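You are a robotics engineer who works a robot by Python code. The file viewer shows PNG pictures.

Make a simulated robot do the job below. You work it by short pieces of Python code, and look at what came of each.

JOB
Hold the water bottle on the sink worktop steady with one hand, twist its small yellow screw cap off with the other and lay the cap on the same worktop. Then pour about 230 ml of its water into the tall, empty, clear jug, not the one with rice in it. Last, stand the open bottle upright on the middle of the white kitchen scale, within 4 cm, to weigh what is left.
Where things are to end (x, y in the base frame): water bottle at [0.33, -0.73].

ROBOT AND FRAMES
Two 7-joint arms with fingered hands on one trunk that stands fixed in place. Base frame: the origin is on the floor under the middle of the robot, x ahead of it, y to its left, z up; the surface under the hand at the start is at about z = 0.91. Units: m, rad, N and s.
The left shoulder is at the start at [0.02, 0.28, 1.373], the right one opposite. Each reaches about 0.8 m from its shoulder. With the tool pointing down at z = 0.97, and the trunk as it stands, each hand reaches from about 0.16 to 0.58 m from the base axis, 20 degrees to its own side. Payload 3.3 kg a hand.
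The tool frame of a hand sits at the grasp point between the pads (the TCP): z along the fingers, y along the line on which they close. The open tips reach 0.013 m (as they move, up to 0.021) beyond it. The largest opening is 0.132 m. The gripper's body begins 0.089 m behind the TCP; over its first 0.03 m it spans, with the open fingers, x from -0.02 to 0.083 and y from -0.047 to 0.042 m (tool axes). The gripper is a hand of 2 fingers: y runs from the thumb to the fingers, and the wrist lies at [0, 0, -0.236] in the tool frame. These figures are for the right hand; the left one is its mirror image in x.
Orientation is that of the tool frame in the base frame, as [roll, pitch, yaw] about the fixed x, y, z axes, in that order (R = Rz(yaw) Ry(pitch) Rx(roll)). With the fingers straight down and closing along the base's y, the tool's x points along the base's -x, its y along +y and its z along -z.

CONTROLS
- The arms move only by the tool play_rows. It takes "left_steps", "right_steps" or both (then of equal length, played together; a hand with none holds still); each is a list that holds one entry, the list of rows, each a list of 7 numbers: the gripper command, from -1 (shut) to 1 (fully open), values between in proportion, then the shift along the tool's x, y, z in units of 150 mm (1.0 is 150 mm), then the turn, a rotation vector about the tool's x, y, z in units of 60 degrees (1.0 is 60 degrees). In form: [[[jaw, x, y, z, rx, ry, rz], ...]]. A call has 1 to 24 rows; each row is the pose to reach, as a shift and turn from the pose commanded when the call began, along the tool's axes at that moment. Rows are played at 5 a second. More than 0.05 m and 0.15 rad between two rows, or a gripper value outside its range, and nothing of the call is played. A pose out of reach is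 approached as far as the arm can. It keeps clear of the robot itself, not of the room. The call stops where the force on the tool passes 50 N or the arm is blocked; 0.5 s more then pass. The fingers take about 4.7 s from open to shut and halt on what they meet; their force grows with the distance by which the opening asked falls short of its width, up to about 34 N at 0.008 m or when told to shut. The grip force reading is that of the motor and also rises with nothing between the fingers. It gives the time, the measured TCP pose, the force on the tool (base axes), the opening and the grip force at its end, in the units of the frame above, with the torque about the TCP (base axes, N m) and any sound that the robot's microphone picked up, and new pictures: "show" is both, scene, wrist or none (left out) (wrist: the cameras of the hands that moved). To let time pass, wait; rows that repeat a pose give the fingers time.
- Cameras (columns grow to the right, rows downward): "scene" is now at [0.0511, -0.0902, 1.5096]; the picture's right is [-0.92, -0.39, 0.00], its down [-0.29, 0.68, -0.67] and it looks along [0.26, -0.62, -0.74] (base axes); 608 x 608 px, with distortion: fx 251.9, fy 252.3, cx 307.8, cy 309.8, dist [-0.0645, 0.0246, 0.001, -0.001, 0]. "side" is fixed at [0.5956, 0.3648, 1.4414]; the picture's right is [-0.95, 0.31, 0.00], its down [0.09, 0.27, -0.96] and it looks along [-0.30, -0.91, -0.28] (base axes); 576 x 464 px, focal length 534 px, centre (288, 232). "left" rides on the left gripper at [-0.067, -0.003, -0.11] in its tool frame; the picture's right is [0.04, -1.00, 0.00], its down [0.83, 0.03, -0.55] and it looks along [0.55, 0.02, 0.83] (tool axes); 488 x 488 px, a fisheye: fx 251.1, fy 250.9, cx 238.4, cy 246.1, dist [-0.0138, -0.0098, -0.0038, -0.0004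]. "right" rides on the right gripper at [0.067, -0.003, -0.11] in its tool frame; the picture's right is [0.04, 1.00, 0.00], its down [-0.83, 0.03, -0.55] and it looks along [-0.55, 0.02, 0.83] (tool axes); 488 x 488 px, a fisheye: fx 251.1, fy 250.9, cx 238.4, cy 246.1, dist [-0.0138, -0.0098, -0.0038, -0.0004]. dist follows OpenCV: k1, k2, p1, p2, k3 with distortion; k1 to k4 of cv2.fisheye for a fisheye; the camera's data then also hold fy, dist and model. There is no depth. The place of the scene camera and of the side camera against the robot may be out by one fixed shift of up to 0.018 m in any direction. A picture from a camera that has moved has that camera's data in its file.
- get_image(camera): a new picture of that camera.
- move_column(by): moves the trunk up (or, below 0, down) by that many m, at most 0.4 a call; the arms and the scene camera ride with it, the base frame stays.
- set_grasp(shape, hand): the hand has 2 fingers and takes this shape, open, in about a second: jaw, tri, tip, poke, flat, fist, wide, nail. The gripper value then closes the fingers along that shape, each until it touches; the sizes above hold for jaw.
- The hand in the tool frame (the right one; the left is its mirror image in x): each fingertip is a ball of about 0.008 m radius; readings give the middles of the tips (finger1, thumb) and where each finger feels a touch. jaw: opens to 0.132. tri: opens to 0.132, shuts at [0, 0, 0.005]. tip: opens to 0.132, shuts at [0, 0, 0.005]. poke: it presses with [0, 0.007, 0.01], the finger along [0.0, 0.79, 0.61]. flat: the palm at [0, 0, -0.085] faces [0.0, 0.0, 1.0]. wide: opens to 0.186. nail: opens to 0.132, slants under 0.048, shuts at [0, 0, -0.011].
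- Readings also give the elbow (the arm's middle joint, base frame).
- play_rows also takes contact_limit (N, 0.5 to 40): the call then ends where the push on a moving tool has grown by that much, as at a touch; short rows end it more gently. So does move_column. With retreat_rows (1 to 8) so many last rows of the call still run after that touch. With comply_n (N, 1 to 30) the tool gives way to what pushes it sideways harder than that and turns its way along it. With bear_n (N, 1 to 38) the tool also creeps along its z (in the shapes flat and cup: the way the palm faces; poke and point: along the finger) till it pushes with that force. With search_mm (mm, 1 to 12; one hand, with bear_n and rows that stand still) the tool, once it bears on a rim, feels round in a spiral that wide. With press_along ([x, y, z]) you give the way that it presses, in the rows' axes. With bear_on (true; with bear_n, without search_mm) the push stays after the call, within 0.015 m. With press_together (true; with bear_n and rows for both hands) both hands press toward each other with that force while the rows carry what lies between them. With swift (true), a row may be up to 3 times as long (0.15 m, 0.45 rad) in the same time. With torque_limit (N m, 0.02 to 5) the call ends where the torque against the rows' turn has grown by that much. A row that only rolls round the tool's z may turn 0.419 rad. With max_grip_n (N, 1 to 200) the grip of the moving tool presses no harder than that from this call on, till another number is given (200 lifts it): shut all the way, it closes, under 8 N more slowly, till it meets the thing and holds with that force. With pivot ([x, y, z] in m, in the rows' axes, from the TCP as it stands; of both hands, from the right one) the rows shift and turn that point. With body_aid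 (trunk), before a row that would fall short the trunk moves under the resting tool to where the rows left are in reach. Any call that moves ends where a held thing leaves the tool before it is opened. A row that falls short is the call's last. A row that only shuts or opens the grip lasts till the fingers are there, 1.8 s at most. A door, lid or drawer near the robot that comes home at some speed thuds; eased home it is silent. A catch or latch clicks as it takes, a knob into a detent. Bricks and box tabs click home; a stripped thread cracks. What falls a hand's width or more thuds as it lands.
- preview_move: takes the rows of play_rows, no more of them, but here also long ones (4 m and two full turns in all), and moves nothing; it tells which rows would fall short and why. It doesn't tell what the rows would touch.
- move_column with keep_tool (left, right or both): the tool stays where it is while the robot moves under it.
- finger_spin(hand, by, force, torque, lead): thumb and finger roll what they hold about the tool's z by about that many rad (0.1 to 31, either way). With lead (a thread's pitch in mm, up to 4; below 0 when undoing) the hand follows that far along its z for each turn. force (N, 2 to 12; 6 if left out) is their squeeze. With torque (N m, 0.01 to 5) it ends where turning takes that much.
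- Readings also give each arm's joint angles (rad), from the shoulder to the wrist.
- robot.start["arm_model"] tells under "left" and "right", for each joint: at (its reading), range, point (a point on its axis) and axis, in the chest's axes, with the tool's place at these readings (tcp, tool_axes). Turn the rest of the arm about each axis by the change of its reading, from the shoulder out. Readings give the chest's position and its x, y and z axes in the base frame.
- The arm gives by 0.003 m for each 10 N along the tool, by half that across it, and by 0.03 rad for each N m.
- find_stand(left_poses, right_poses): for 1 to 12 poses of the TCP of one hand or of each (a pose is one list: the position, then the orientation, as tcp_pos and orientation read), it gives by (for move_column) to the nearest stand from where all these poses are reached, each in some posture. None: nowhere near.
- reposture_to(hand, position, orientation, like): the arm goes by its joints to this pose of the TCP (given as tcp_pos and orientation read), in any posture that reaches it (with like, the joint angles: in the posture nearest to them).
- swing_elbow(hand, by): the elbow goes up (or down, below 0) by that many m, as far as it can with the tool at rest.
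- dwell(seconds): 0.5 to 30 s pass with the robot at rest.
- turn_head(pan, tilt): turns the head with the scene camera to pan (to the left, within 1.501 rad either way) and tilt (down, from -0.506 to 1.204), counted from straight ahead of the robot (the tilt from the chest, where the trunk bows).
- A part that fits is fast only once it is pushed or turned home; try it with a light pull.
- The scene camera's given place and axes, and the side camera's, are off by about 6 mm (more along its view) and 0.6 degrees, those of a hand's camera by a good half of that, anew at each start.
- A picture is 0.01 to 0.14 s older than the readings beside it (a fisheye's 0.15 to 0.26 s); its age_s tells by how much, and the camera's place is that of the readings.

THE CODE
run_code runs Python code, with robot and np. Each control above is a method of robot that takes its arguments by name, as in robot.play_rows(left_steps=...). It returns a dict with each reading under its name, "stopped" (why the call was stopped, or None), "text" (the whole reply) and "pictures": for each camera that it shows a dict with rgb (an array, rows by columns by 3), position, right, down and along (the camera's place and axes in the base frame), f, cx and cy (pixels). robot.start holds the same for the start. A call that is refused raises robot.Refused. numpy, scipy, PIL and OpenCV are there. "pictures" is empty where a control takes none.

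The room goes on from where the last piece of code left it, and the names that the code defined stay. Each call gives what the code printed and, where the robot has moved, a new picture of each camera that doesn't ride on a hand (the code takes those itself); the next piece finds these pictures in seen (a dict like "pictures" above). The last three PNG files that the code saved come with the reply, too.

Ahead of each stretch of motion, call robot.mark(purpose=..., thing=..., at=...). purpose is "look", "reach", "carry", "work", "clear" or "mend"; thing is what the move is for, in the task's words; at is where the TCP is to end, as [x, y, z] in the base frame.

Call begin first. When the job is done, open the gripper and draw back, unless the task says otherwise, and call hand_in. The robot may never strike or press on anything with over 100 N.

Request:
begin()

```text
The code runs in /workdir/runs/start0.
time: 0.0
left_tcp_pos: [0.2831, -0.0295, 1.4419]
left_orientation: [3.141, 0.0, -3.14]
left_force: [0.7, 0.1, -0.8]
left_moment: [-0.01, -0.01, -0.03]
left_gripper_width: 0.1318
left_grip_force: 0.1
left_shape: jaw
left_fingertips: [[-0.0005, 0.0736, 0.0047], [-0.0005, -0.074, 0.0043]]
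left_joint angles: [2.889, -0.286, -2.314, 1.122, 0.037, 1.637, -0.67]
left_elbow: [0.107, 0.179, 1.6308]
right_tcp_pos: [0.3216, -0.3453, 1.3171]
right_orientation: [3.138, 0.0, 3.141]
right_force: [0.4, -0.5, 0.2]
right_moment: [-0.01, 0.02, 0.0]
right_gripper_width: 0.1319
right_grip_force: 0.1
right_shape: jaw
right_fingertips: [[-0.0002, 0.0741, 0.0056], [0.0001, -0.0741, 0.0049]]
right_joint angles: [-0.276, 2.559, 0.63, 1.894, -1.292, 0.909, 0.93]
right_elbow: [0.111, -0.4266, 1.6118]
trunk travel left (down, up): [-0.654, 0.107]
chest position: [0.0045, -0.0025, 1.371]
chest axes: [[1.0, 0.0004, -0.0043], [-0.0004, 1.0, 0.0018], [0.0043, -0.0018, 1.0]]
head pan, tilt: [-1.173, 0.836]
at 0 s; pictures: scene, side
```

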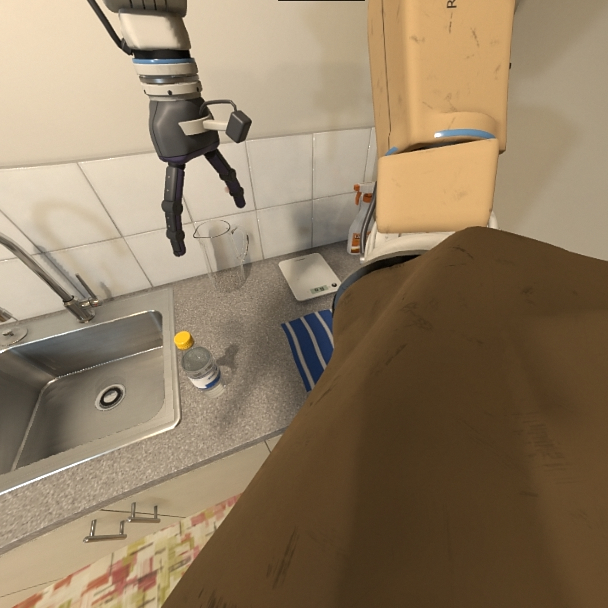

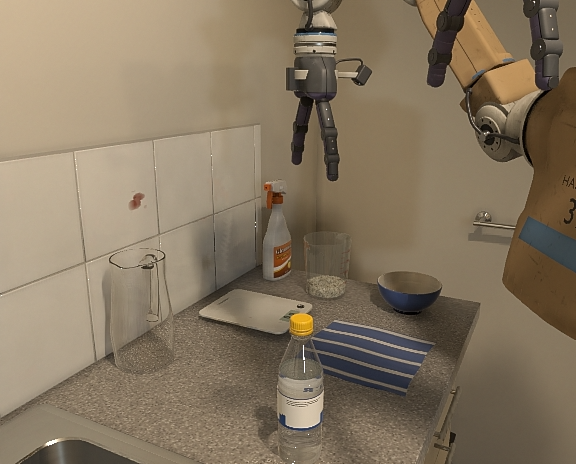

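```python
import json
from PIL import Image
s=robot.start
print(s.keys())
print(s['arm_model'])
for k,p in s['pictures'].items():
    print(k,{a:b for a,b in p.items() if a!='rgb'})
P0={}
for c in ['scene','side','left','right']:
    r=robot.get_image(camera=c)
    p=r['pictures'][c]; P0[c]=p
    print(c,{a:b for a,b in p.items() if a!='rgb'})
Image.fromarray(P0['left']['rgb']).resize((976,976),Image.LANCZOS).save('l.png')
Image.fromarray(P0['right']['rgb']).resize((976,976),Image.LANCZOS).save('r.png')
Image.fromarray(P0['side']['rgb']).resize((1152,928),Image.LANCZOS).save('s.png')
```

```text
dict_keys(['stopped', 'text', 'time', 'left_tcp_pos', 'left_orientation', 'left_force', 'left_moment', 'left_gripper_width', 'left_grip_force', 'left_shape', 'left_fingertips', 'left_joint angles', 'left_elbow', 'right_tcp_pos', 'right_orientation', 'right_force', 'right_moment', 'right_gripper_width', 'right_grip_force', 'right_shape', 'right_fingertips', 'right_joint angles', 'right_elbow', 'trunk travel left (down, up)', 'chest position', 'chest axes', 'head pan, tilt', 'pictures', 'arm_model'])
{'left': {'at': [2.88765, -0.28641, -2.31378, 1.12172, 0.03665, 1.63677, -0.66951], 'range': [[-1.15192, 2.96706], [-0.40143, 2.56563], [-2.56563, 2.56563], [0.03491, 2.51327], [-1.46608, 1.46608], [-2.00713, 2.00713], [-3.00197, 3.00197]], 'point': [[0.0166, 0.2166, 0.0006], [0.0166, 0.2827, 0.0004], [0.0375, 0.2581, 0.0816], [0.1032, 0.1809, 0.2607], [0.2301, 0.0321, 0.3031], [0.2739, -0.0233, 0.3082], [0.2742, -0.0234, 0.2532]], 'axis': [[0.0, -1.0, 0.0018], [-0.9686, 0.0005, 0.2488], [-0.2387, 0.2809, -0.9296], [0.7609, 0.6489, 0.0007], [0.047, -0.054, -0.9974], [0.7841, 0.6207, 0.0034], [-0.0061, 0.0022, 1.0]], 'slides': [False, False, False, False, False, False, False], 'tcp': [0.2753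, -0.0238, 0.0718], 'tool_axes': [[-1.0, -0.0001, -0.0061], [-0.0001, 1.0, -0.0022], [0.0061, -0.0022, -1.0]]}, 'right': {'at': [-0.27541, 2.55795, 0.62989, 1.89316, -1.29119, 0.90984, 0.93061], 'range': [[-1.15192, 2.96706], [-0.40143, 2.56563], [-2.56563, 2.56563], [0.03491, 2.51327], [-1.46608, 1.46608], [-2.00713, 2.00713], [-3.00197, 3.00197]], 'point': [[0.0166, -0.2117, 0.0013], [0.0166, -0.2778, 0.0014], [0.0363, -0.3258, 0.0717], [0.1066, -0.4239, 0.2384], [0.2689, -0.3074, 0.228], [0.314, -0.3408, 0.1849], [0.3143, -0.3409, 0.1299]], 'axis': [[0.0, -1.0, 0.0018], [-0.963, 0.0005, 0.2695], [0.2249, -0.5496, 0.8046], [-0.4473, 0.6754, 0.5863], [0.4876, -0.3654, 0.7929], [0.5972, 0.8021, 0.0024], [0.006, -0.0015, -1.0]], 'slides': [False, False, False, False, False, False, False], 'tcp': [0.3154, -0.3412, -0.0515], 'tool_axes': [[-1.0, -0.0002, -0.006], [-0.0002, 1.0, -0.0015], [0.006, -0.0015, -1.0]]}}
scene {'position': array([ 0.0511, -0.0902,  1.5096]), 'right': array([-0.9215, -0.3883,  0.0016]), 'down': array([-0.2897,  0.6849, -0.6685]), 'along': array([ 0.2585, -0.6165, -0.7437]), 'f': 251.9, 'cx': 307.8, 'cy': 309.8, 'fy': 252.3, 'dist': array([-0.0645,  0.0246,  0.001 , -0.001 ,  0.    ]), 'model': 'radial', 'age_s': 0.015}
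right {'position': array([ 0.2549, -0.3492,  1.4267]), 'right': array([-0.0412,  0.9991,  0.0028]), 'down': array([0.8331, 0.0329, 0.5521]), 'along': array([ 0.5516,  0.0251, -0.8337]), 'f': 251.1, 'cx': 238.4, 'cy': 246.1, 'fy': 250.9, 'dist': array([-0.0138, -0.0098, -0.0038, -0.0004]), 'model': 'fisheye', 'age_s': 0.224}
left {'position': array([ 0.3494, -0.0321,  1.5519]), 'right': array([-0.0396, -0.9992, -0.0027]), 'down': array([-0.8316,  0.0315,  0.5545]), 'along': array([-0.5539,  0.0242, -0.8323]), 'f': 251.1, 'cx': 238.4, 'cy': 246.1, 'fy': 250.9, 'dist': array([-0.0138, -0.0098, -0.0038, -0.0004]), 'model': 'fisheye', 'age_s': 0.176}
side {'position': array([0.5956, 0.3648, 1.4414]), 'right': array([-0.951 ,  0.3092,  0.    ]), 'down': array([ 0.0871,  0.2678, -0.9595]), 'along': array([-0.2967, -0.9125, -0.2816]), 'f': 534.4, 'cx': 288.0, 'cy': 232.0, 'age_s': 0.07}
scene {'position': array([ 0.0511, -0.0902,  1.5096]), 'right': array([-0.9215, -0.3883,  0.0016]), 'down': array([-0.2897,  0.6849, -0.6685]), 'along': array([ 0.2585, -0.6165, -0.7437]), 'f': 251.9, 'cx': 307.8, 'cy': 309.8, 'fy': 252.3, 'dist': array([-0.0645,  0.0246,  0.001 , -0.001 ,  0.    ]), 'model': 'radial', 'age_s': 0.015}
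side {'position': array([0.5956, 0.3648, 1.4414]), 'right': array([-0.951 ,  0.3092,  0.    ]), 'down': array([ 0.0871,  0.2678, -0.9595]), 'along': array([-0.2967, -0.9125, -0.2816]), 'f': 534.4, 'cx': 288.0, 'cy': 232.0, 'age_s': 0.07}
left {'position': array([ 0.3494, -0.0321,  1.5519]), 'right': array([-0.0396, -0.9992, -0.0027]), 'down': array([-0.8316,  0.0315,  0.5545]), 'along': array([-0.5539,  0.0242, -0.8323]), 'f': 251.1, 'cx': 238.4, 'cy': 246.1, 'fy': 250.9, 'dist': array([-0.0138, -0.0098, -0.0038, -0.0004]), 'model': 'fisheye', 'age_s': 0.176}
right {'position': array([ 0.2549, -0.3492,  1.4267]), 'right': array([-0.0412,  0.9991,  0.0028]), 'down': array([0.8331, 0.0329, 0.5521]), 'along': array([ 0.5516,  0.0251, -0.8337]), 'f': 251.1, 'cx': 238.4, 'cy': 246.1, 'fy': 250.9, 'dist': array([-0.0138, -0.0098, -0.0038, -0.0004]), 'model': 'fisheye', 'age_s': 0.224}
at 0 s; pictures: l.png, r.png, s.png
```

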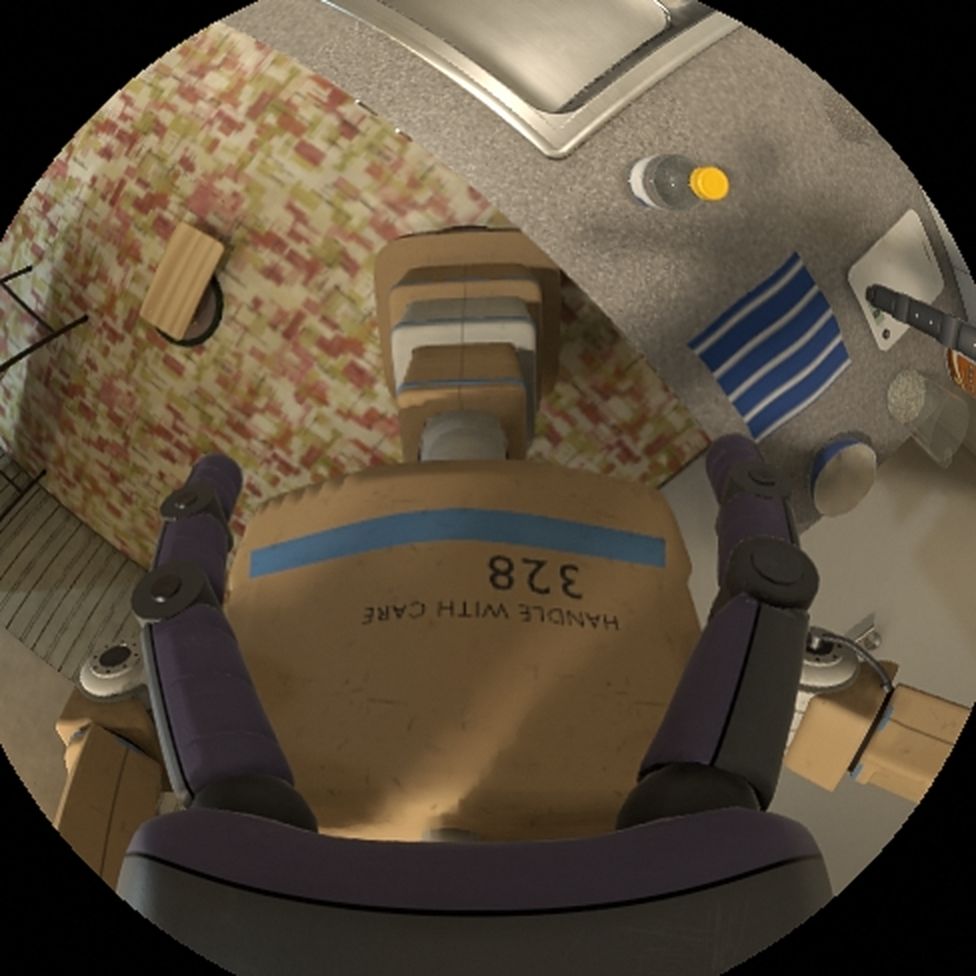

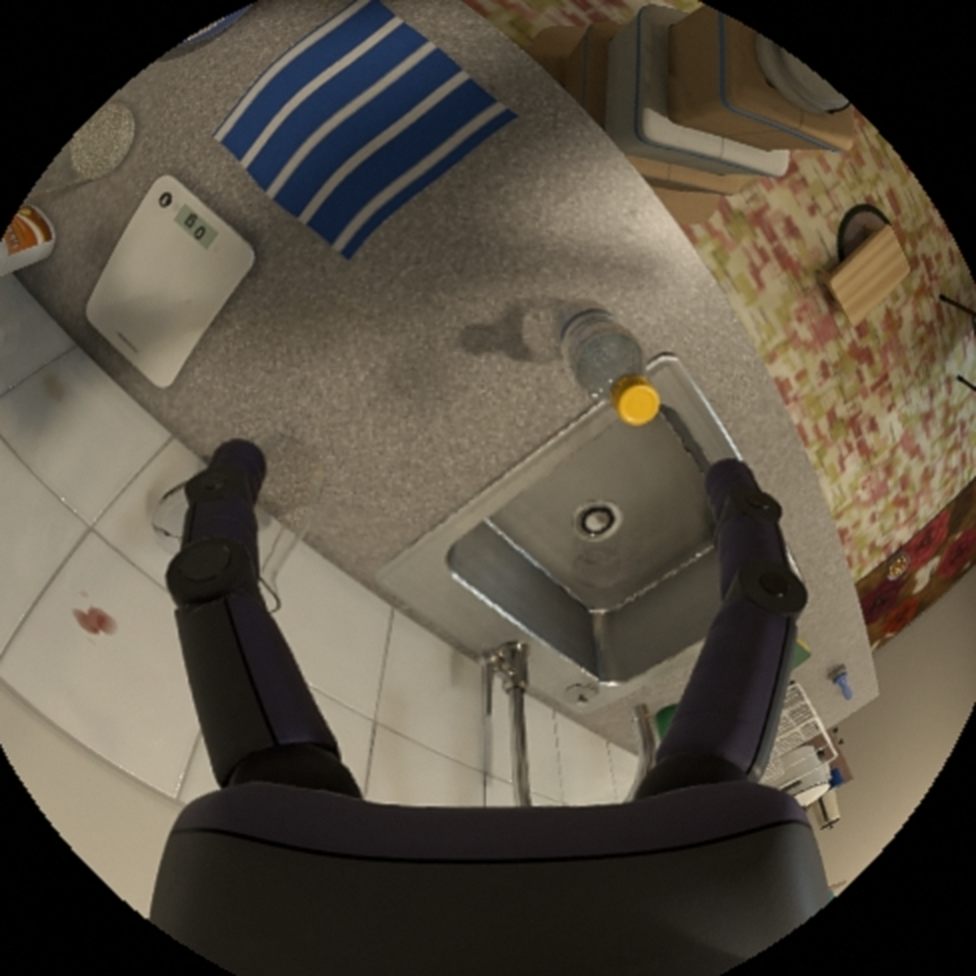

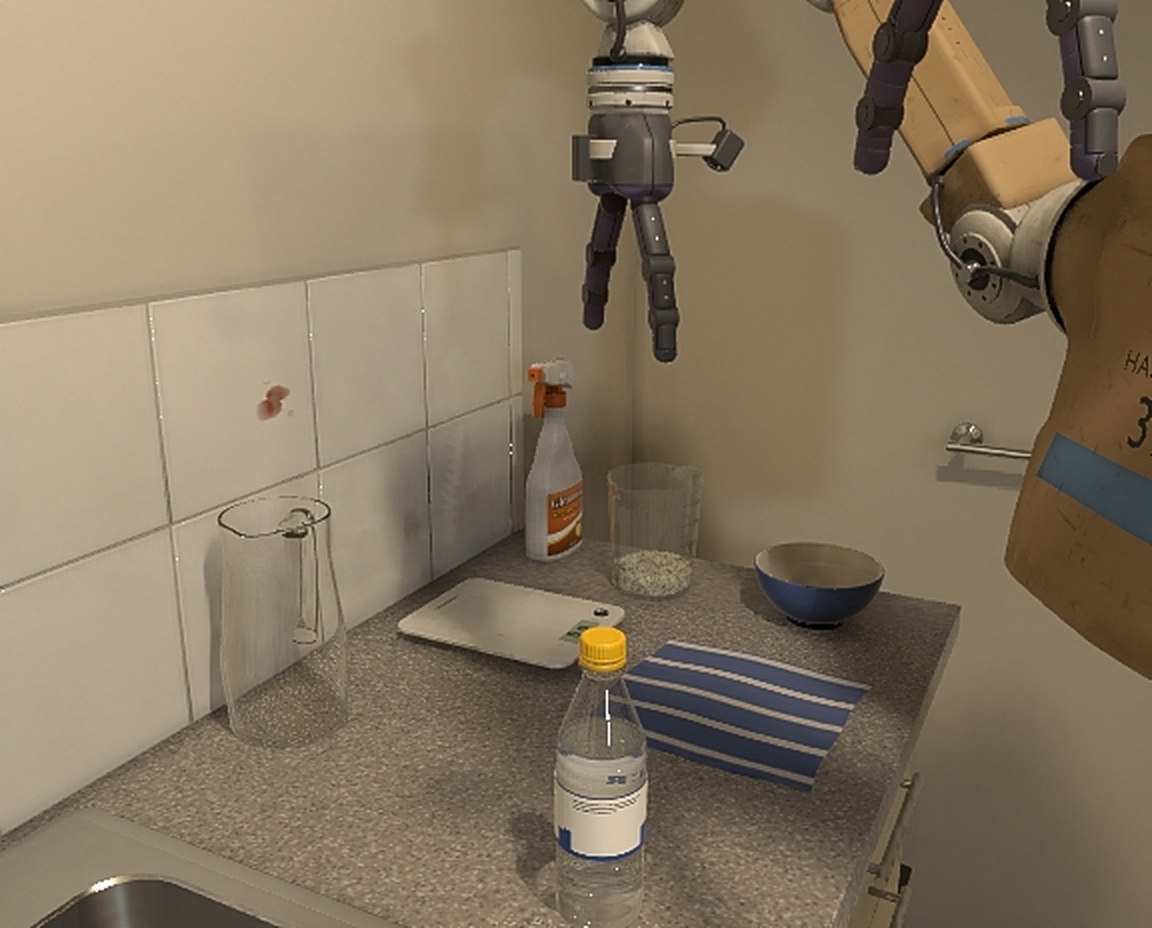

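```python
import cv2
from scipy.spatial.transform import Rotation as Rot
from scipy.optimize import least_squares
np.set_printoptions(precision=4,suppress=True,linewidth=160)
def camR(p): return np.stack([p['right'],p['down'],p['along']],1)
def Kof(p): return np.array([[p['f'],0,p['cx']],[0,p.get('fy',p['f']),p['cy']],[0,0,1.]])
def ray(p,u,v):
    K=Kof(p); pt=np.array([[[u,v]]],float)
    m=p.get('model')
    if m=='fisheye': xy=cv2.fisheye.undistortPoints(pt,K,np.array(p['dist'],float))[0,0]
    elif m=='radial': xy=cv2.undistortPointsIter(pt,K,np.array(p['dist'],float),None,None,(3,100,1e-9))[0,0]
    else: xy=np.array([(u-p['cx'])/p['f'],(v-p['cy'])/p['f']])
    d=camR(p)@np.array([xy[0],xy[1],1]); return d/np.linalg.norm(d)
def proj(p,X):
    X=np.atleast_2d(np.array(X,float)); c=(X-p['position'])@np.linalg.inv(camR(p)).T
    K=Kof(p); m=p.get('model')
    if m=='fisheye':
        r=np.hypot(c[:,0],c[:,1]); th=np.arctan2(r,c[:,2]); k=p['dist']
        td=th*(1+k[0]*th**2+k[1]*th**4+k[2]*th**6+k[3]*th**8)
        return np.stack([K[0,0]*td*c[:,0]/r+K[0,2],K[1,1]*td*c[:,1]/r+K[1,2]],1)
    d=np.array(p['dist'],float) if m=='radial' else np.zeros(5)
    return cv2.projectPoints(c,np.zeros(3),np.zeros(3),K,d)[0][:,0]
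def onz(p,u,v,z):
    d=ray(p,u,v); return p['position']+d*(z-p['position'][2])/d[2]
def tri(obs):
    A=np.zeros((3,3));b=np.zeros(3)
    for p,u,v in obs:
        d=ray(p,u,v);M=np.eye(3)-np.outer(d,d);A+=M;b+=M@p['position']
    X=np.linalg.solve(A,b)
    return X,[np.round(proj(p,X)[0]-[u,v],1) for p,u,v in obs]
def crop(p,u0,v0,u1,v1,k,name,pts=None,grid=10,lines=None):
    im=np.array(Image.fromarray(p['rgb'][v0:v1,u0:u1]).resize(((u1-u0)*k,(v1-v0)*k),Image.BICUBIC)).copy()
    f=lambda u,v:(int(round((u-u0+.5)*k)),int(round((v-v0+.5)*k)))
    if grid:
        for u in range((u0//grid+1)*grid,u1,grid):
            x=f(u,0)[0]; cv2.line(im,(x,0),(x,8),(255,255,0),1)
            if u%(2*grid)==0: cv2.putText(im,str(u),(x-12,20),0,.4,(0,255,255),1)
        for v in range((v0//grid+1)*grid,v1,grid):
            y=f(0,v)[1]; cv2.line(im,(0,y),(8,y),(255,255,0),1)
            if v%(2*grid)==0: cv2.putText(im,str(v),(10,y+4),0,.4,(0,255,255),1)
    if pts is not None:
        for u,v in pts:
            if np.isfinite(u): cv2.circle(im,f(u,v),1,(255,0,0),-1)
    if name: Image.fromarray(im).save(name)
    return im
crop(P0['side'],250,300,360,464,6,'a.png')
crop(P0['side'],85,230,195,390,6,'b.png')
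crop(P0['scene'],150,200,360,410,5,'c.png')
print(tri([(P0['side'],301.5,318),(P0['scene'],182.5,338),(P0['left'],355.5,91.5),(P0['right'],319,201.5)]))
```

```text
(array([ 0.3755, -0.2405,  1.1307]), [array([3.3, 2.6]), array([-5.3,  2.4]), array([4.9, 1.5]), array([-2.6, -0.5])])
at 0 s; pictures: a.png, b.png, c.png
```

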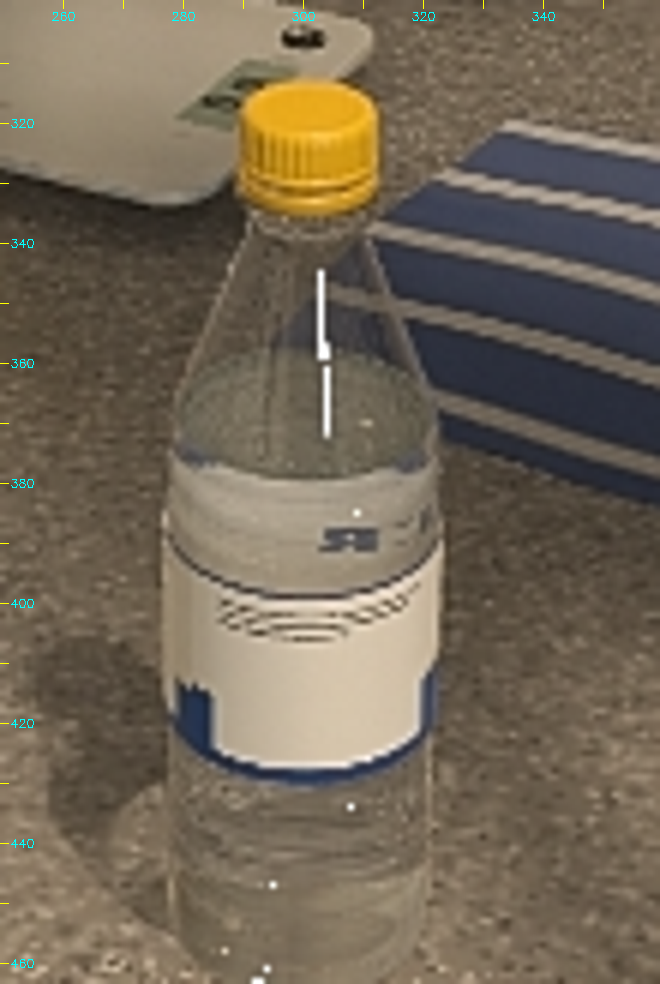

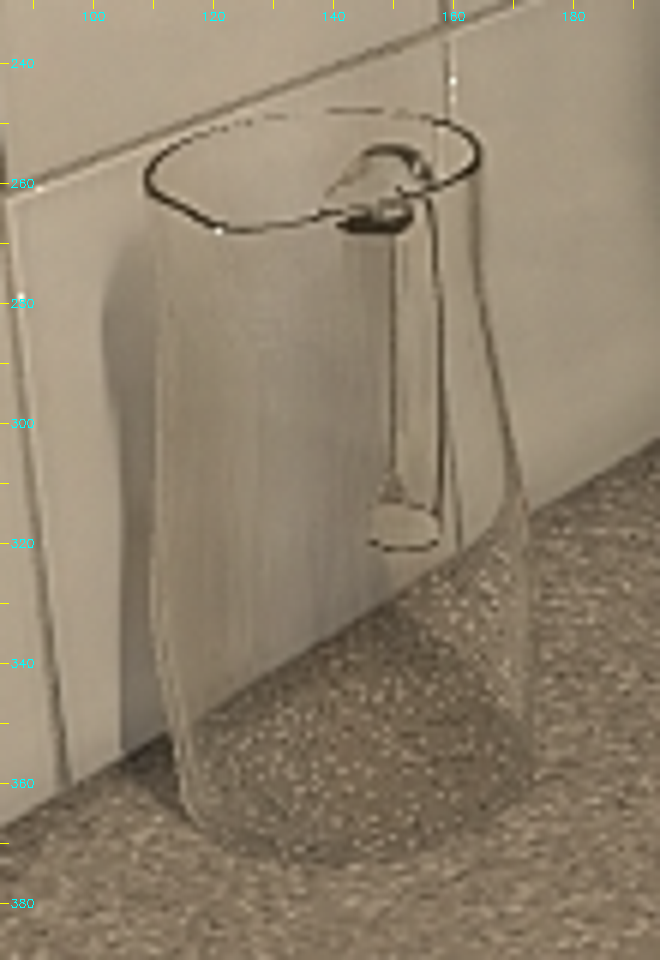

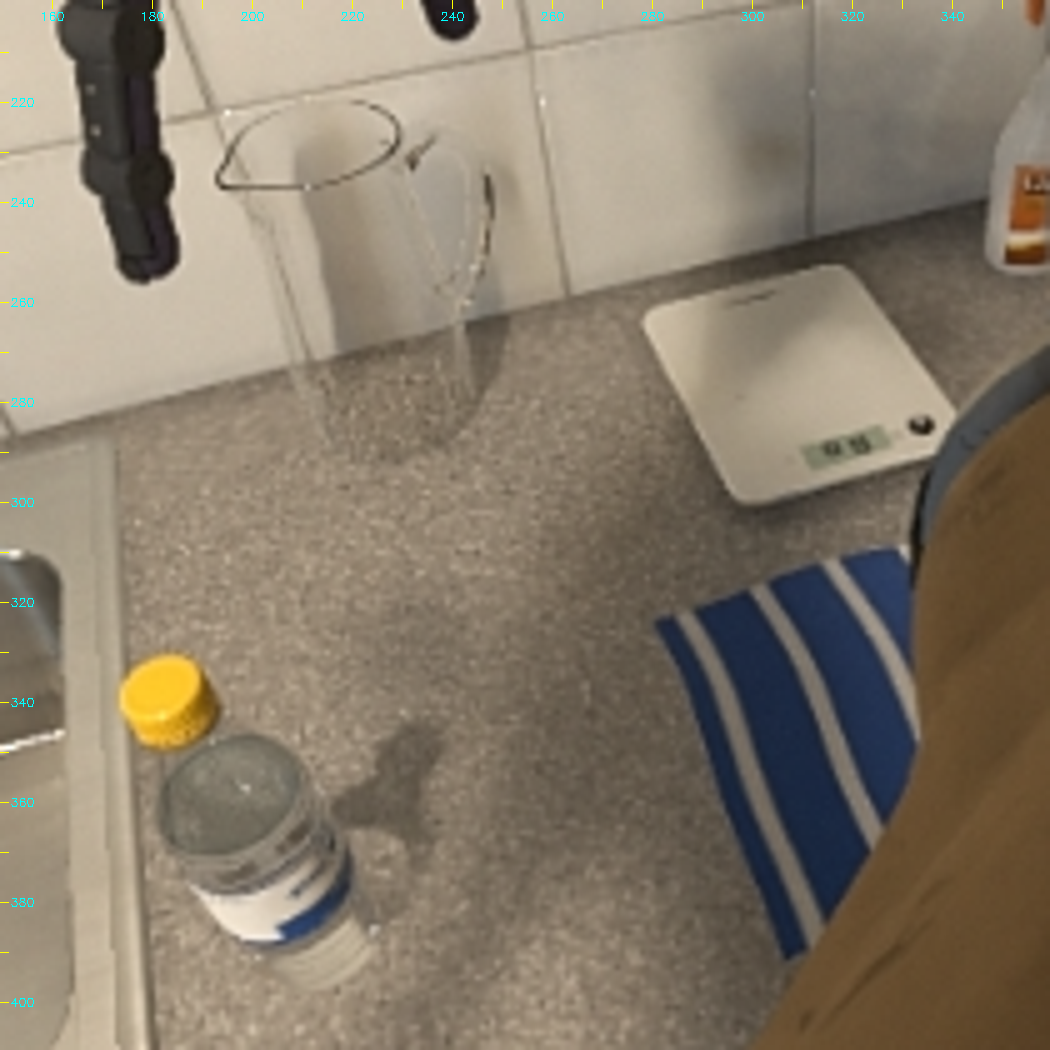

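```python
crop(P0['right'],20,0,270,220,4,'a.png')
crop(P0['left'],260,50,488,270,4,'b.png')
crop(P0['side'],190,250,490,410,4,'c.png')
```

```text
at 0 s; pictures: a.png, b.png, c.png
```

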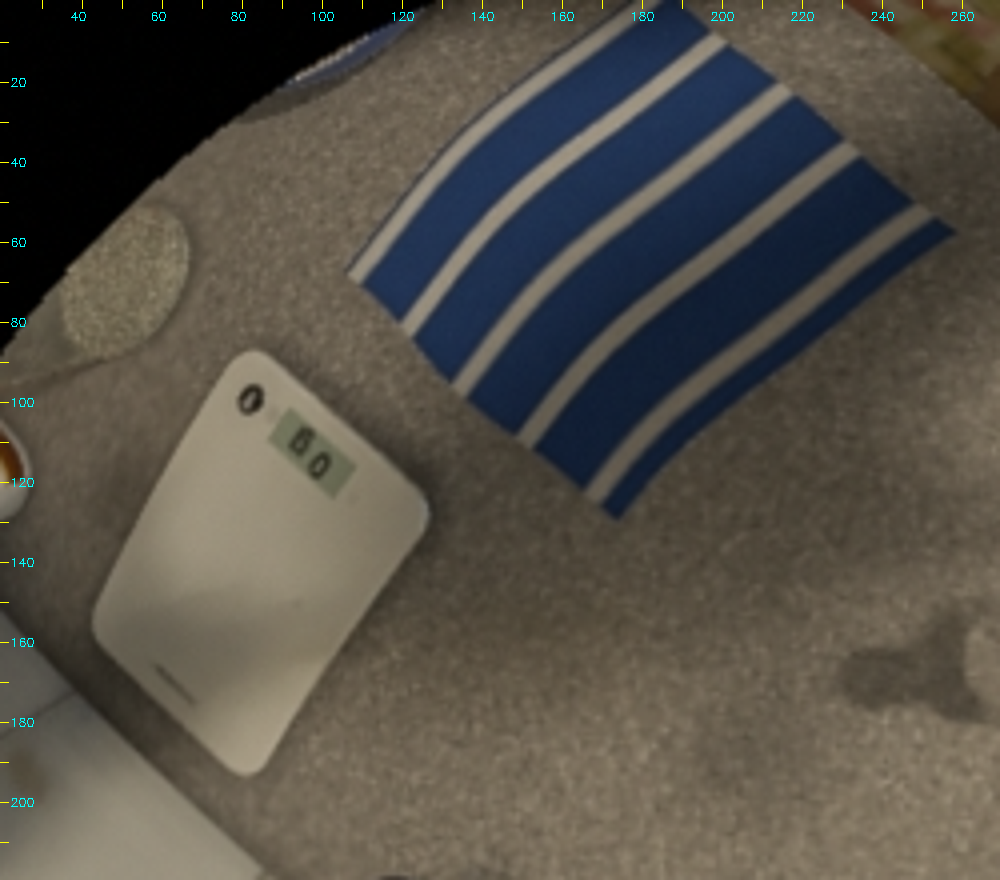

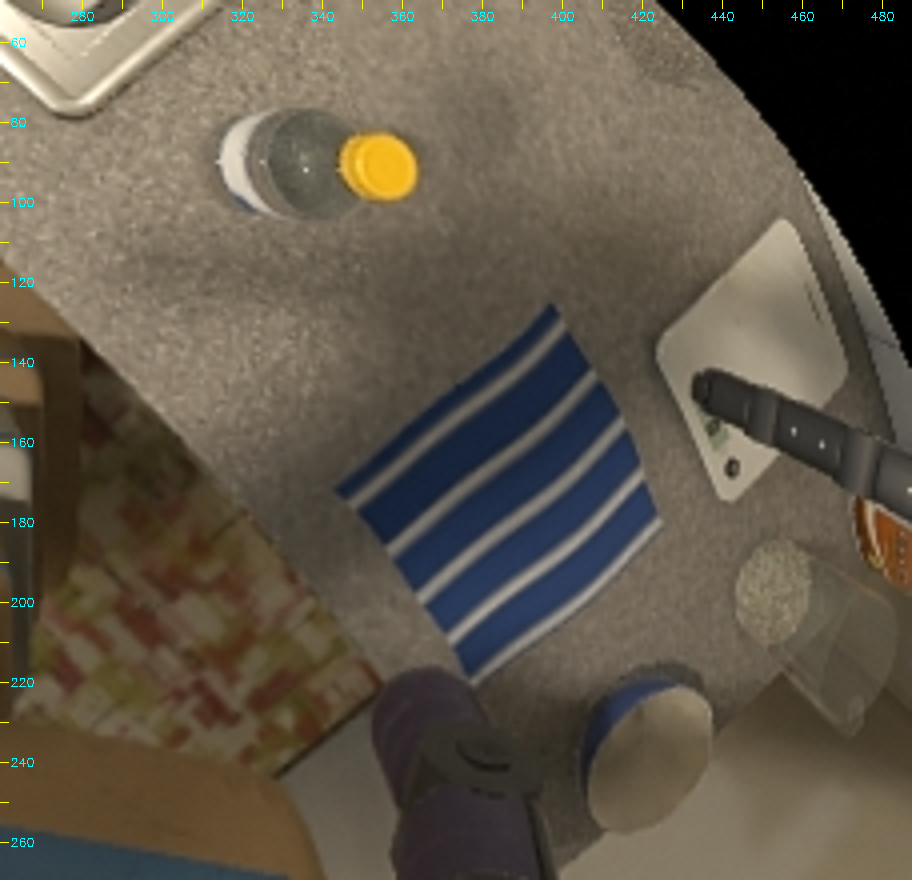

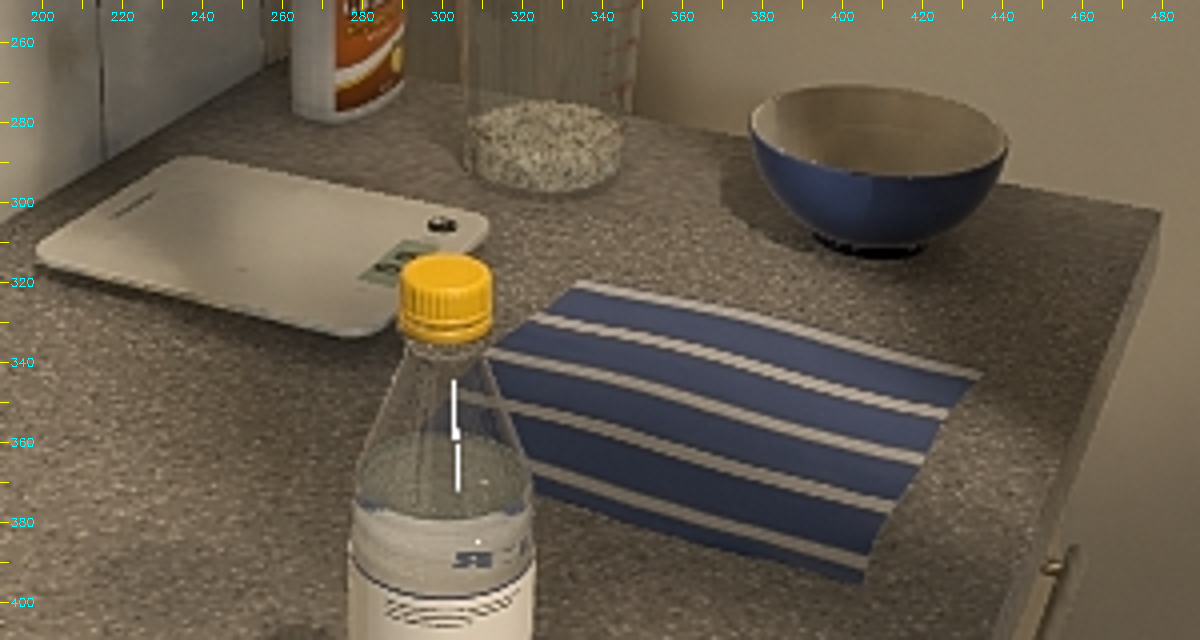

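```python
def Rof(o): return Rot.from_euler('xyz',o).as_matrix()
tipsR=np.array(s['right_tcp_pos'])+np.array(s['right_fingertips'])@Rof(s['right_orientation']).T
tipsL=np.array(s['left_tcp_pos'])+np.array(s['left_fingertips'])@Rof(s['left_orientation']).T
print(tipsR,tipsL)
for c in P0: print(c,proj(P0[c],tipsR),proj(P0[c],tipsL))
crop(P0['side'],270,40,576,200,4,'a.png',pts=proj(P0['side'],np.r_[tipsR,tipsL]))
crop(P0['scene'],80,160,280,440,4,'b.png',pts=proj(P0['scene'],tipsR))
crop(P0['right'],60,140,400,330,4,'c.png',pts=proj(P0['right'],tipsR))
```

```text
[[ 0.3218 -0.2712  1.3118]
 [ 0.3215 -0.4194  1.3119]] [[ 0.2835  0.0441  1.4372]
 [ 0.2837 -0.1035  1.4376]]
scene [[172.6788 257.0321]
 [235.8405 208.2319]] [[-322456.2867   88932.8432]
 [   -138.9134     250.0541]]
side [[336.7518 178.5898]
 [299.6866 161.6854]] [[561.3509  81.1518]
 [443.7104  79.2706]]
left [[438.9404 148.0611]
 [492.3631 166.4733]] [[113.237  235.2615]
 [368.0231 226.8911]]
right [[365.1879 237.412 ]
 [110.9415 228.3035]] [[564.1952 281.4402]
 [561.7065 296.4241]]
at 0 s; pictures: a.png, b.png, c.png
```

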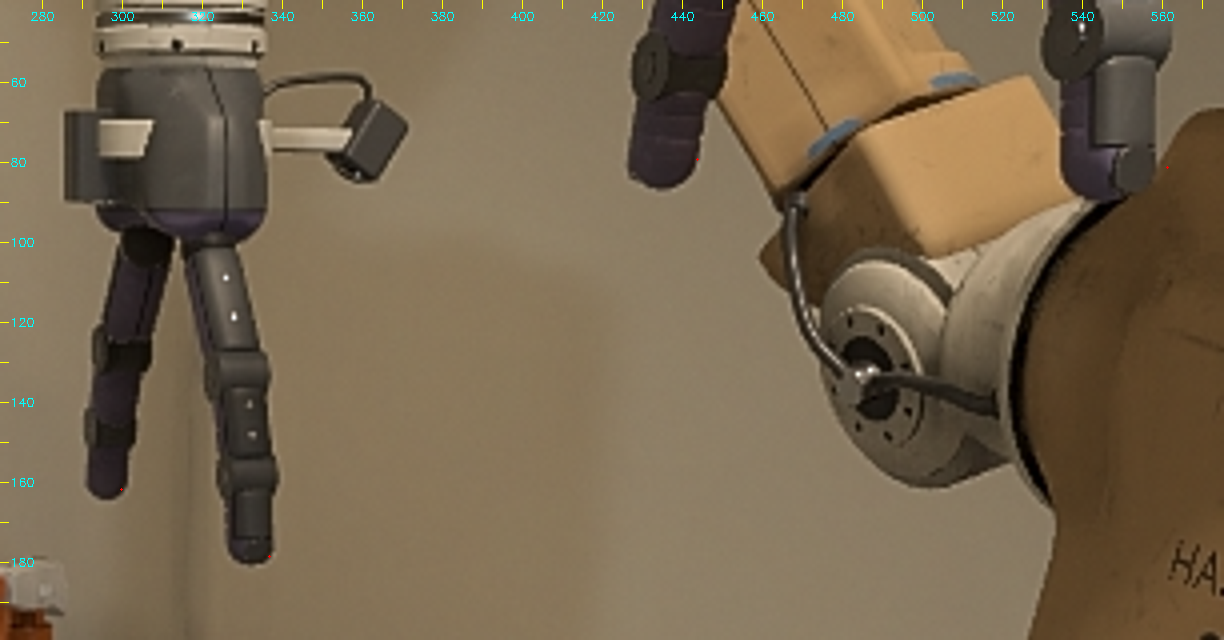

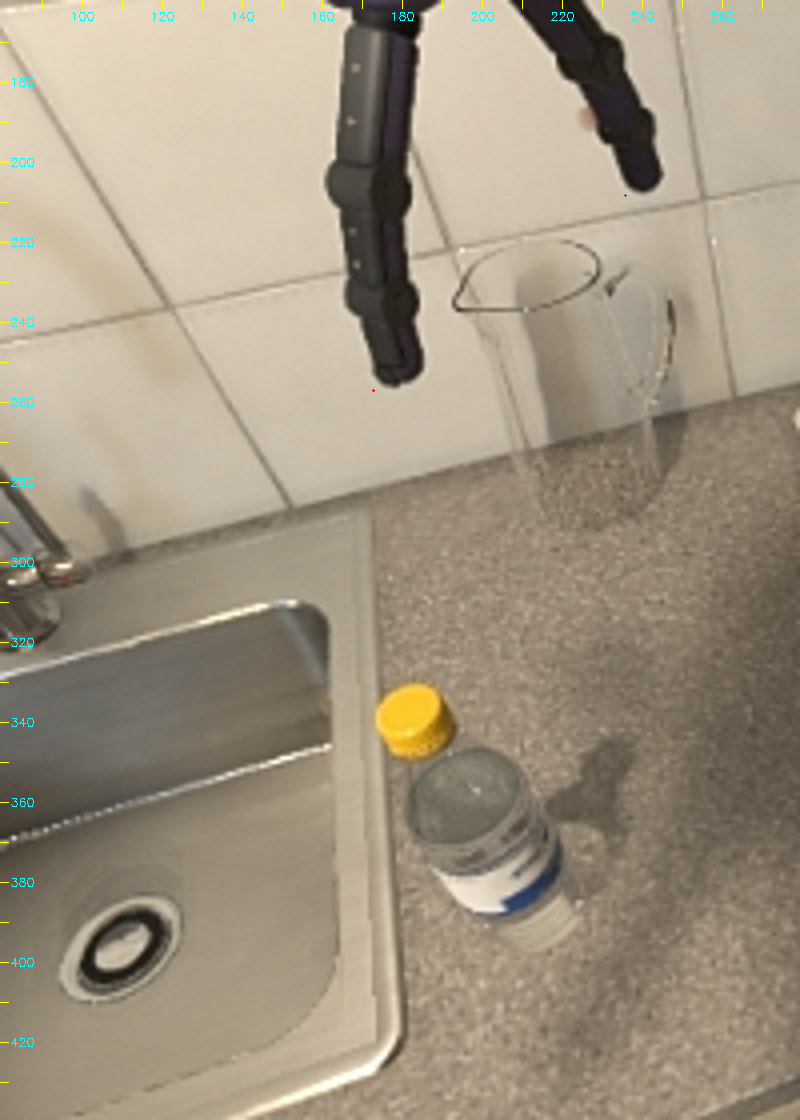

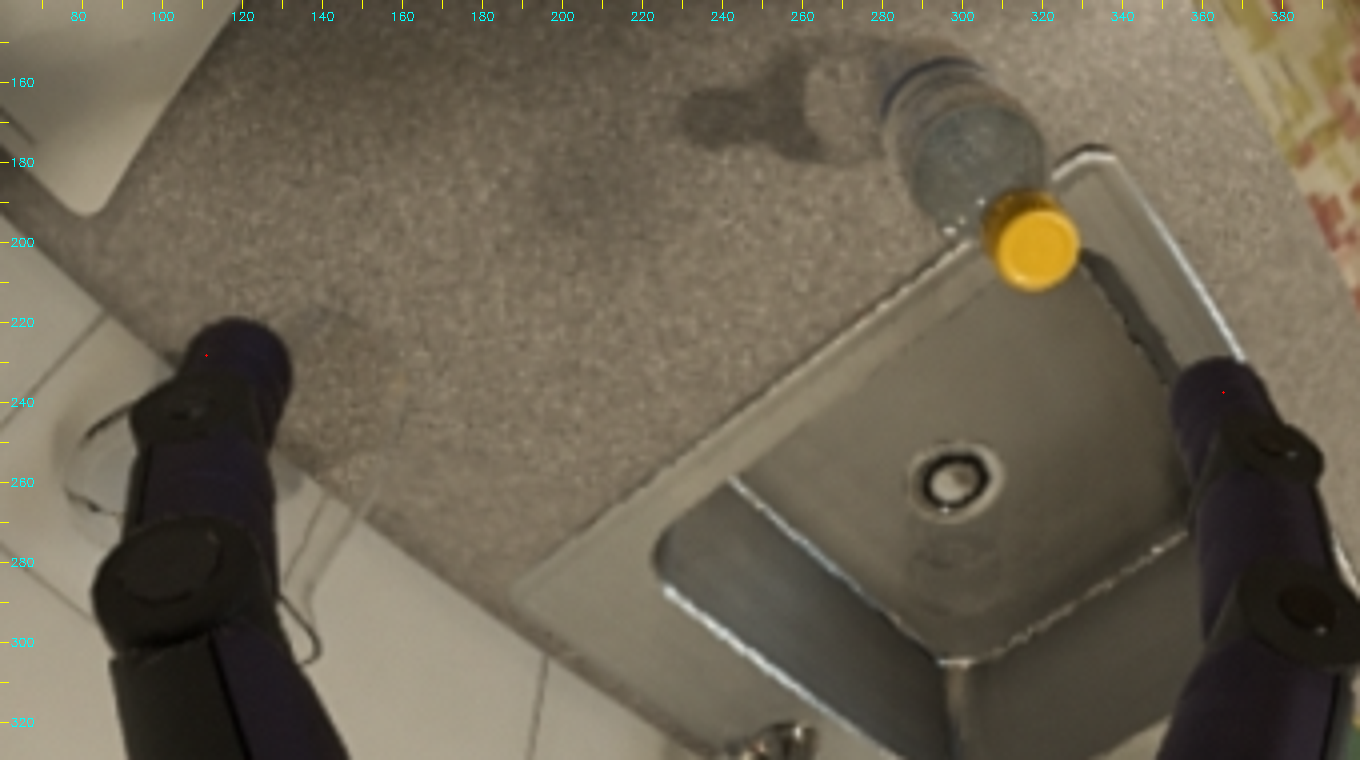

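```python
obsP={
'cap':{'side':(301.3,317.3),'scene':(182.5,338),'left':(356,91.5),'right':(319,202)},
'A':{'right':(173.5,130),'left':(397.5,125),'scene':(280.3,323.5)},
'B':{'right':(258.5,57.5),'left':(343,172),'scene':(306.5,391.7),'side':(405.5,395.5)},
'C':{'right':(105.5,67),'left':(425,180),'side':(333.5,319.5)},
'D':{'left':(377.5,221),'side':(435.5,342.5)},
'btn':{'right':(82.2,99.2),'left':(442.5,166.3),'scene':(333.8,284.5),'side':(299.8,305.5)},
'drain':{'right':(298.5,259.8),'scene':(110,396.5)},
'stain':{'right':(48,310),'side':(136.5,201)},
'logo':{'right':(63,171),'side':(222.7,300.5),'scene':(299,259),'left':(463.5,125)},
}
known=[('side',tipsR[0],(331.8,175)),('side',tipsR[1],(296,159.5)),('scene',tipsR[0],(178.8,249.5)),('scene',tipsR[1],(240,202.5)),('left',tipsR[0],(437,146.5)),
('right',tipsR[0],(364.5,241)),('right',tipsR[1],(118,232.5)),('side',tipsL[1],(435,78)),('side',tipsL[0],(546,78)),('left',tipsL[0],(108,239)),('left',tipsL[1],(366,230))]
cams=['side','scene','left','right']
def adj(p,x):
    q=dict(p); R=camR(p); U,_,Vt=np.linalg.svd(R); R=U@Vt
    q['position']=np.array(p['position'])+R@x[:3]; R2=R@Rot.from_rotvec(x[3:6]).as_matrix()
    q['right'],q['down'],q['along']=R2.T; return q
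names=list(obsP)
X0=np.array([tri([(P0[c],*uv) for c,uv in obsP[n].items()])[0] for n in names])
def res(x):
    C={c:adj(P0[c],x[6*i:6*i+6]) for i,c in enumerate(cams)}; X=x[24:].reshape(-1,3); r=[]
    for n,Xi in zip(names,X):
        for c,uv in obsP[n].items(): r+=list((proj(C[c],Xi)[0]-uv)/0.6)
    for c,Xi,uv in known:
        d=np.linalg.norm(Xi-C[c]['position']); sg=np.hypot(0.6,0.0013*C[c]['f']/d)
        r+=list((proj(C[c],Xi)[0]-uv)/sg)
    for i,c in enumerate(cams):
        r+=list(x[6*i:6*i+3]/(0.011 if i<2 else 0.004))+list(x[6*i+3:6*i+6]/(0.0105 if i<2 else 0.007))
    return np.array(r)
sol=least_squares(res,np.r_[np.zeros(24),X0.ravel()])
print(sol.cost,len(sol.fun)); CAL={c:sol.x[6*i:6*i+6] for i,c in enumerate(cams)};print(CAL)
cov=np.linalg.inv(sol.jac.T@sol.jac); sd=np.sqrt(np.diag(cov))
for i,n in enumerate(names): print(n,sol.x[24+3*i:27+3*i],sd[24+3*i:27+3*i])
print(np.round(sol.fun,1))
C0={c:adj(P0[c],CAL[c]) for c in cams}
```

```text
10.033049233199174 102
{'side': array([ 0.0025,  0.0068, -0.0136,  0.001 ,  0.004 ,  0.0001]), 'scene': array([-0.0077,  0.008 , -0.0024, -0.0065, -0.0006,  0.0044]), 'left': array([ 0.0029, -0.0021,  0.0011, -0.0048,  0.0005,  0.0048]), 'right': array([-0.0019, -0.0023, -0.0047, -0.0022, -0.002 , -0.0019])}
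cap [ 0.375  -0.2372  1.1272] [0.0012 0.0012 0.0015]
A [ 0.3137 -0.4812  0.9147] [0.002  0.003  0.0047]
B [ 0.1573 -0.316   0.9142] [0.002  0.002  0.0032]
C [ 0.1519 -0.6387  0.9081] [0.0026 0.0045 0.0045]
D [-0.0012 -0.4671  0.9121] [0.0044 0.0059 0.0058]
btn [ 0.2165 -0.6887  0.9307] [0.0022 0.0047 0.0041]
drain [ 0.7523 -0.122   0.7481] [0.009  0.0039 0.0114]
stain [ 0.5594 -0.6917  1.201 ] [0.0021 0.0036 0.0022]
logo [ 0.3803 -0.7709  0.9319] [0.0022 0.0054 0.004 ]
[ 0.5  0.7 -0.9 -1.   0.3  0.1 -0.1 -0.3 -0.1 -0.1  0.1  0.1 -0.2  0.2  0.5 -0.3  0.1 -0.2  0.7  0.3 -0.7 -0.1  0.1  1.   0.6  0.4  0.9  0.3 -0.2  0.2 -0.2
  0.  -0.2 -0.3  0.  -0.3 -0.2  0.1  0.1 -0.   0.1  0.3  0.2  0.1 -0.1  0.1  0.1  0.1 -0.3 -0.2 -0.3 -0.4  0.1 -0.2 -1.3 -0.  -0.   0.1 -0.2 -0.4  0.2  0.8
  0.3  0.1  0.8  0.5  0.1  0.1 -0.1 -0.3 -0.1 -0.7 -0.   0.   0.  -0.3 -0.6 -0.6  0.2  0.6 -1.2  0.1  0.4  0.  -0.7  0.7 -0.2 -0.6 -0.1  0.4  0.7 -0.5  0.3
 -0.7  0.1  0.7 -0.5 -0.6 -1.2 -0.3 -0.3 -0.3]
at 0 s; pictures: none, as the robot has not moved
```

```python
ZT=0.91
B0=np.array([0.375,-0.2372])
def sil(p,c,u,v):
    d=ray(p,u,v);o=p['position']; t=((c-o[:2])@d[:2])/(d[:2]@d[:2]); X=o+t*d
    return np.linalg.norm(X[:2]-c)*np.sign(np.cross(np.r_[d[:2],0],np.r_[X[:2]-c,0])[2]),X[2]
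for (u1,u2,v) in [(289.5,312.5,320),(289,312.3,329),(291,310.5,337),(286.5,315,348),(282,319.5,360),(278.5,322.5,370),(277,323.3,380),(276.3,323.3,390),(277,322.3,415),(277.7,321.3,435),(278,320.5,450)]:
    a=sil(C0['side'],B0,u1,v);b=sil(C0['side'],B0,u2,v);print(v,np.round([a[0],b[0],abs(a[0]-b[0]),a[1]],4))
def front(p,c,r,u,v):
    d=ray(p,u,v);o=p['position']; oc=o[:2]-c; A=d[:2]@d[:2];Bq=2*oc@d[:2];Cq=oc@oc-r*r
    t=(-Bq-np.sqrt(Bq*Bq-4*A*Cq))/2/A; return o+t*d
for v,r in [(379.5,.031),(399,.033),(430,.033),(335,.0155),(331.5,.015)]: print(v,front(C0['side'],B0,r,300.5,v))
print('water centre',sil(C0['side'],B0,300.5,369))
# jug rim
rim={'side':[(108.8,259),(111,255),(116,252),(125,249.5),(141,247.7),(155,248.7),(161,251),(164.3,255),(162,258.5),(157,261),(140,265)],
'scene':[(200,224.5),(208,220.5),(218,219.5),(226,221.5),(229.3,226.5),(226,231.5),(219,235),(211,237)]}
def f(x):
    r=[]
    th=np.linspace(0,2*np.pi,1500)
    X=np.c_[x[0]+x[3]*np.cos(th),x[1]+x[3]*np.sin(th),np.full_like(th,x[2])]
    for c in rim:
        q=proj(C0[c],X)
        for uv in rim[c]: r.append(np.min(np.linalg.norm(q-uv,axis=1)))
    return r
print(tri([(C0['side'],136.5,256.5),(C0['scene'],213,228)]))
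x0=np.r_[tri([(C0['side'],136.5,256.5),(C0['scene'],213,228)])[0],.045]
so=least_squares(f,x0,diff_step=1e-3);print('jug rim',so.x,np.round(so.fun,1))
print('spout',tri([(C0['side'],122,268),(C0['scene'],193,236)]))
print('jug base',[onz(C0['side'],u,v,ZT) for u,v in [(116,362),(142,374),(173,357)]])
print('wall',[onz(C0['scene'],u,v,ZT) for u,v in [(152,286.5),(263,259),(311,247)]],[onz(C0['side'],u,v,ZT) for u,v in [(96,360),(215,290)]])
print('edge',[onz(C0['left'],u,v,ZT) for u,v in [(260,114),(300,156),(355,220)]],onz(C0['side'],480,302,ZT))
print('sink',[onz(C0['right'],u,v,ZT) for u,v in [(335,173),(186,286)]])
print('scale',[onz(C0['right'],u,v,.93) for u,v in [(81,83),(131,126),(82,198),(39,157)]])
print('scale',[onz(C0['scene'],u,v,.93) for u,v in [(276.5,261.5),(318,251.5),(297,302)]])
print('tap',tri([(C0['scene'],84,316),(C0['right'],257,330)]))
```

```text
320 [ 0.0162 -0.0146  0.0309  1.1238]
329 [ 0.0169 -0.0146  0.0314  1.1105]
337 [ 0.0142 -0.0123  0.0264  1.0986]
348 [ 0.0203 -0.0186  0.0389  1.082 ]
360 [ 0.0264 -0.0251  0.0515  1.0638]
370 [ 0.0313 -0.0295  0.0608  1.0485]
380 [ 0.0334 -0.0309  0.0643  1.0329]
390 [ 0.0345 -0.0312  0.0657  1.0172]
415 [ 0.0337 -0.0305  0.0643  0.9767]
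435 [ 0.0329 -0.0297  0.0626  0.9433]
450 [ 0.0325 -0.0291  0.0616  0.9178]
379.5 [ 0.3862 -0.2083  1.0524]
399 [ 0.3867 -0.2063  1.0242]
430 [ 0.3863 -0.2062  0.9758]
335 [ 0.3814 -0.2231  1.1095]
331.5 [ 0.3813 -0.2236  1.1144]
water centre (np.float64(0.0008984097354466944), np.float64(1.0497312021366947))
(array([ 0.5707, -0.587 ,  1.1199]), [array([0.2, 0.4]), array([-0.1, -0.3])])
jug rim [ 0.5704 -0.5848  1.1215  0.0493] [0.2 0.4 0.7 0.6 0.4 0.3 0.3 0.2 0.1 0.  0.  0.6 0.1 0.4 0.5 0.  0.4 0.2 0.4]
spout (array([ 0.5977, -0.5302,  1.1202]), [array([0.3, 0.5]), array([-0.1, -0.4])])
jug base [array([ 0.6248, -0.5938,  0.91  ]), array([ 0.58  , -0.5338,  0.91  ]), array([ 0.5184, -0.579 ,  0.91  ])]
wall [array([ 0.8107, -0.4582,  0.91  ]), array([ 0.5217, -0.7436,  0.91  ]), array([ 0.38  , -0.8887,  0.91  ])] [array([ 0.6614, -0.6137,  0.91  ]), array([ 0.3761, -0.891 ,  0.91  ])]
edge [array([ 0.3083, -0.0865,  0.91  ]), array([ 0.1971, -0.1899,  0.91  ]), array([ 0.0021, -0.3826,  0.91  ])] [-0.2232 -0.6153  0.91  ]
sink [array([ 0.3904, -0.1292,  0.91  ]), array([ 0.7388, -0.4806,  0.91  ])]
scale [array([ 0.1773, -0.6914,  0.93  ]), array([ 0.2967, -0.569 ,  0.93  ]), array([ 0.4565, -0.7271,  0.93  ]), array([ 0.3331, -0.8518,  0.93  ])]
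scale [array([ 0.4521, -0.7271,  0.93  ]), array([ 0.3328, -0.8441,  0.93  ]), array([ 0.2973, -0.5686,  0.93  ])]
tap (array([ 0.9048, -0.2642,  0.9239]), [array([-2.1, -1.1]), array([-0.3, -1.8])])
at 0 s; pictures: none, as the robot has not moved
```

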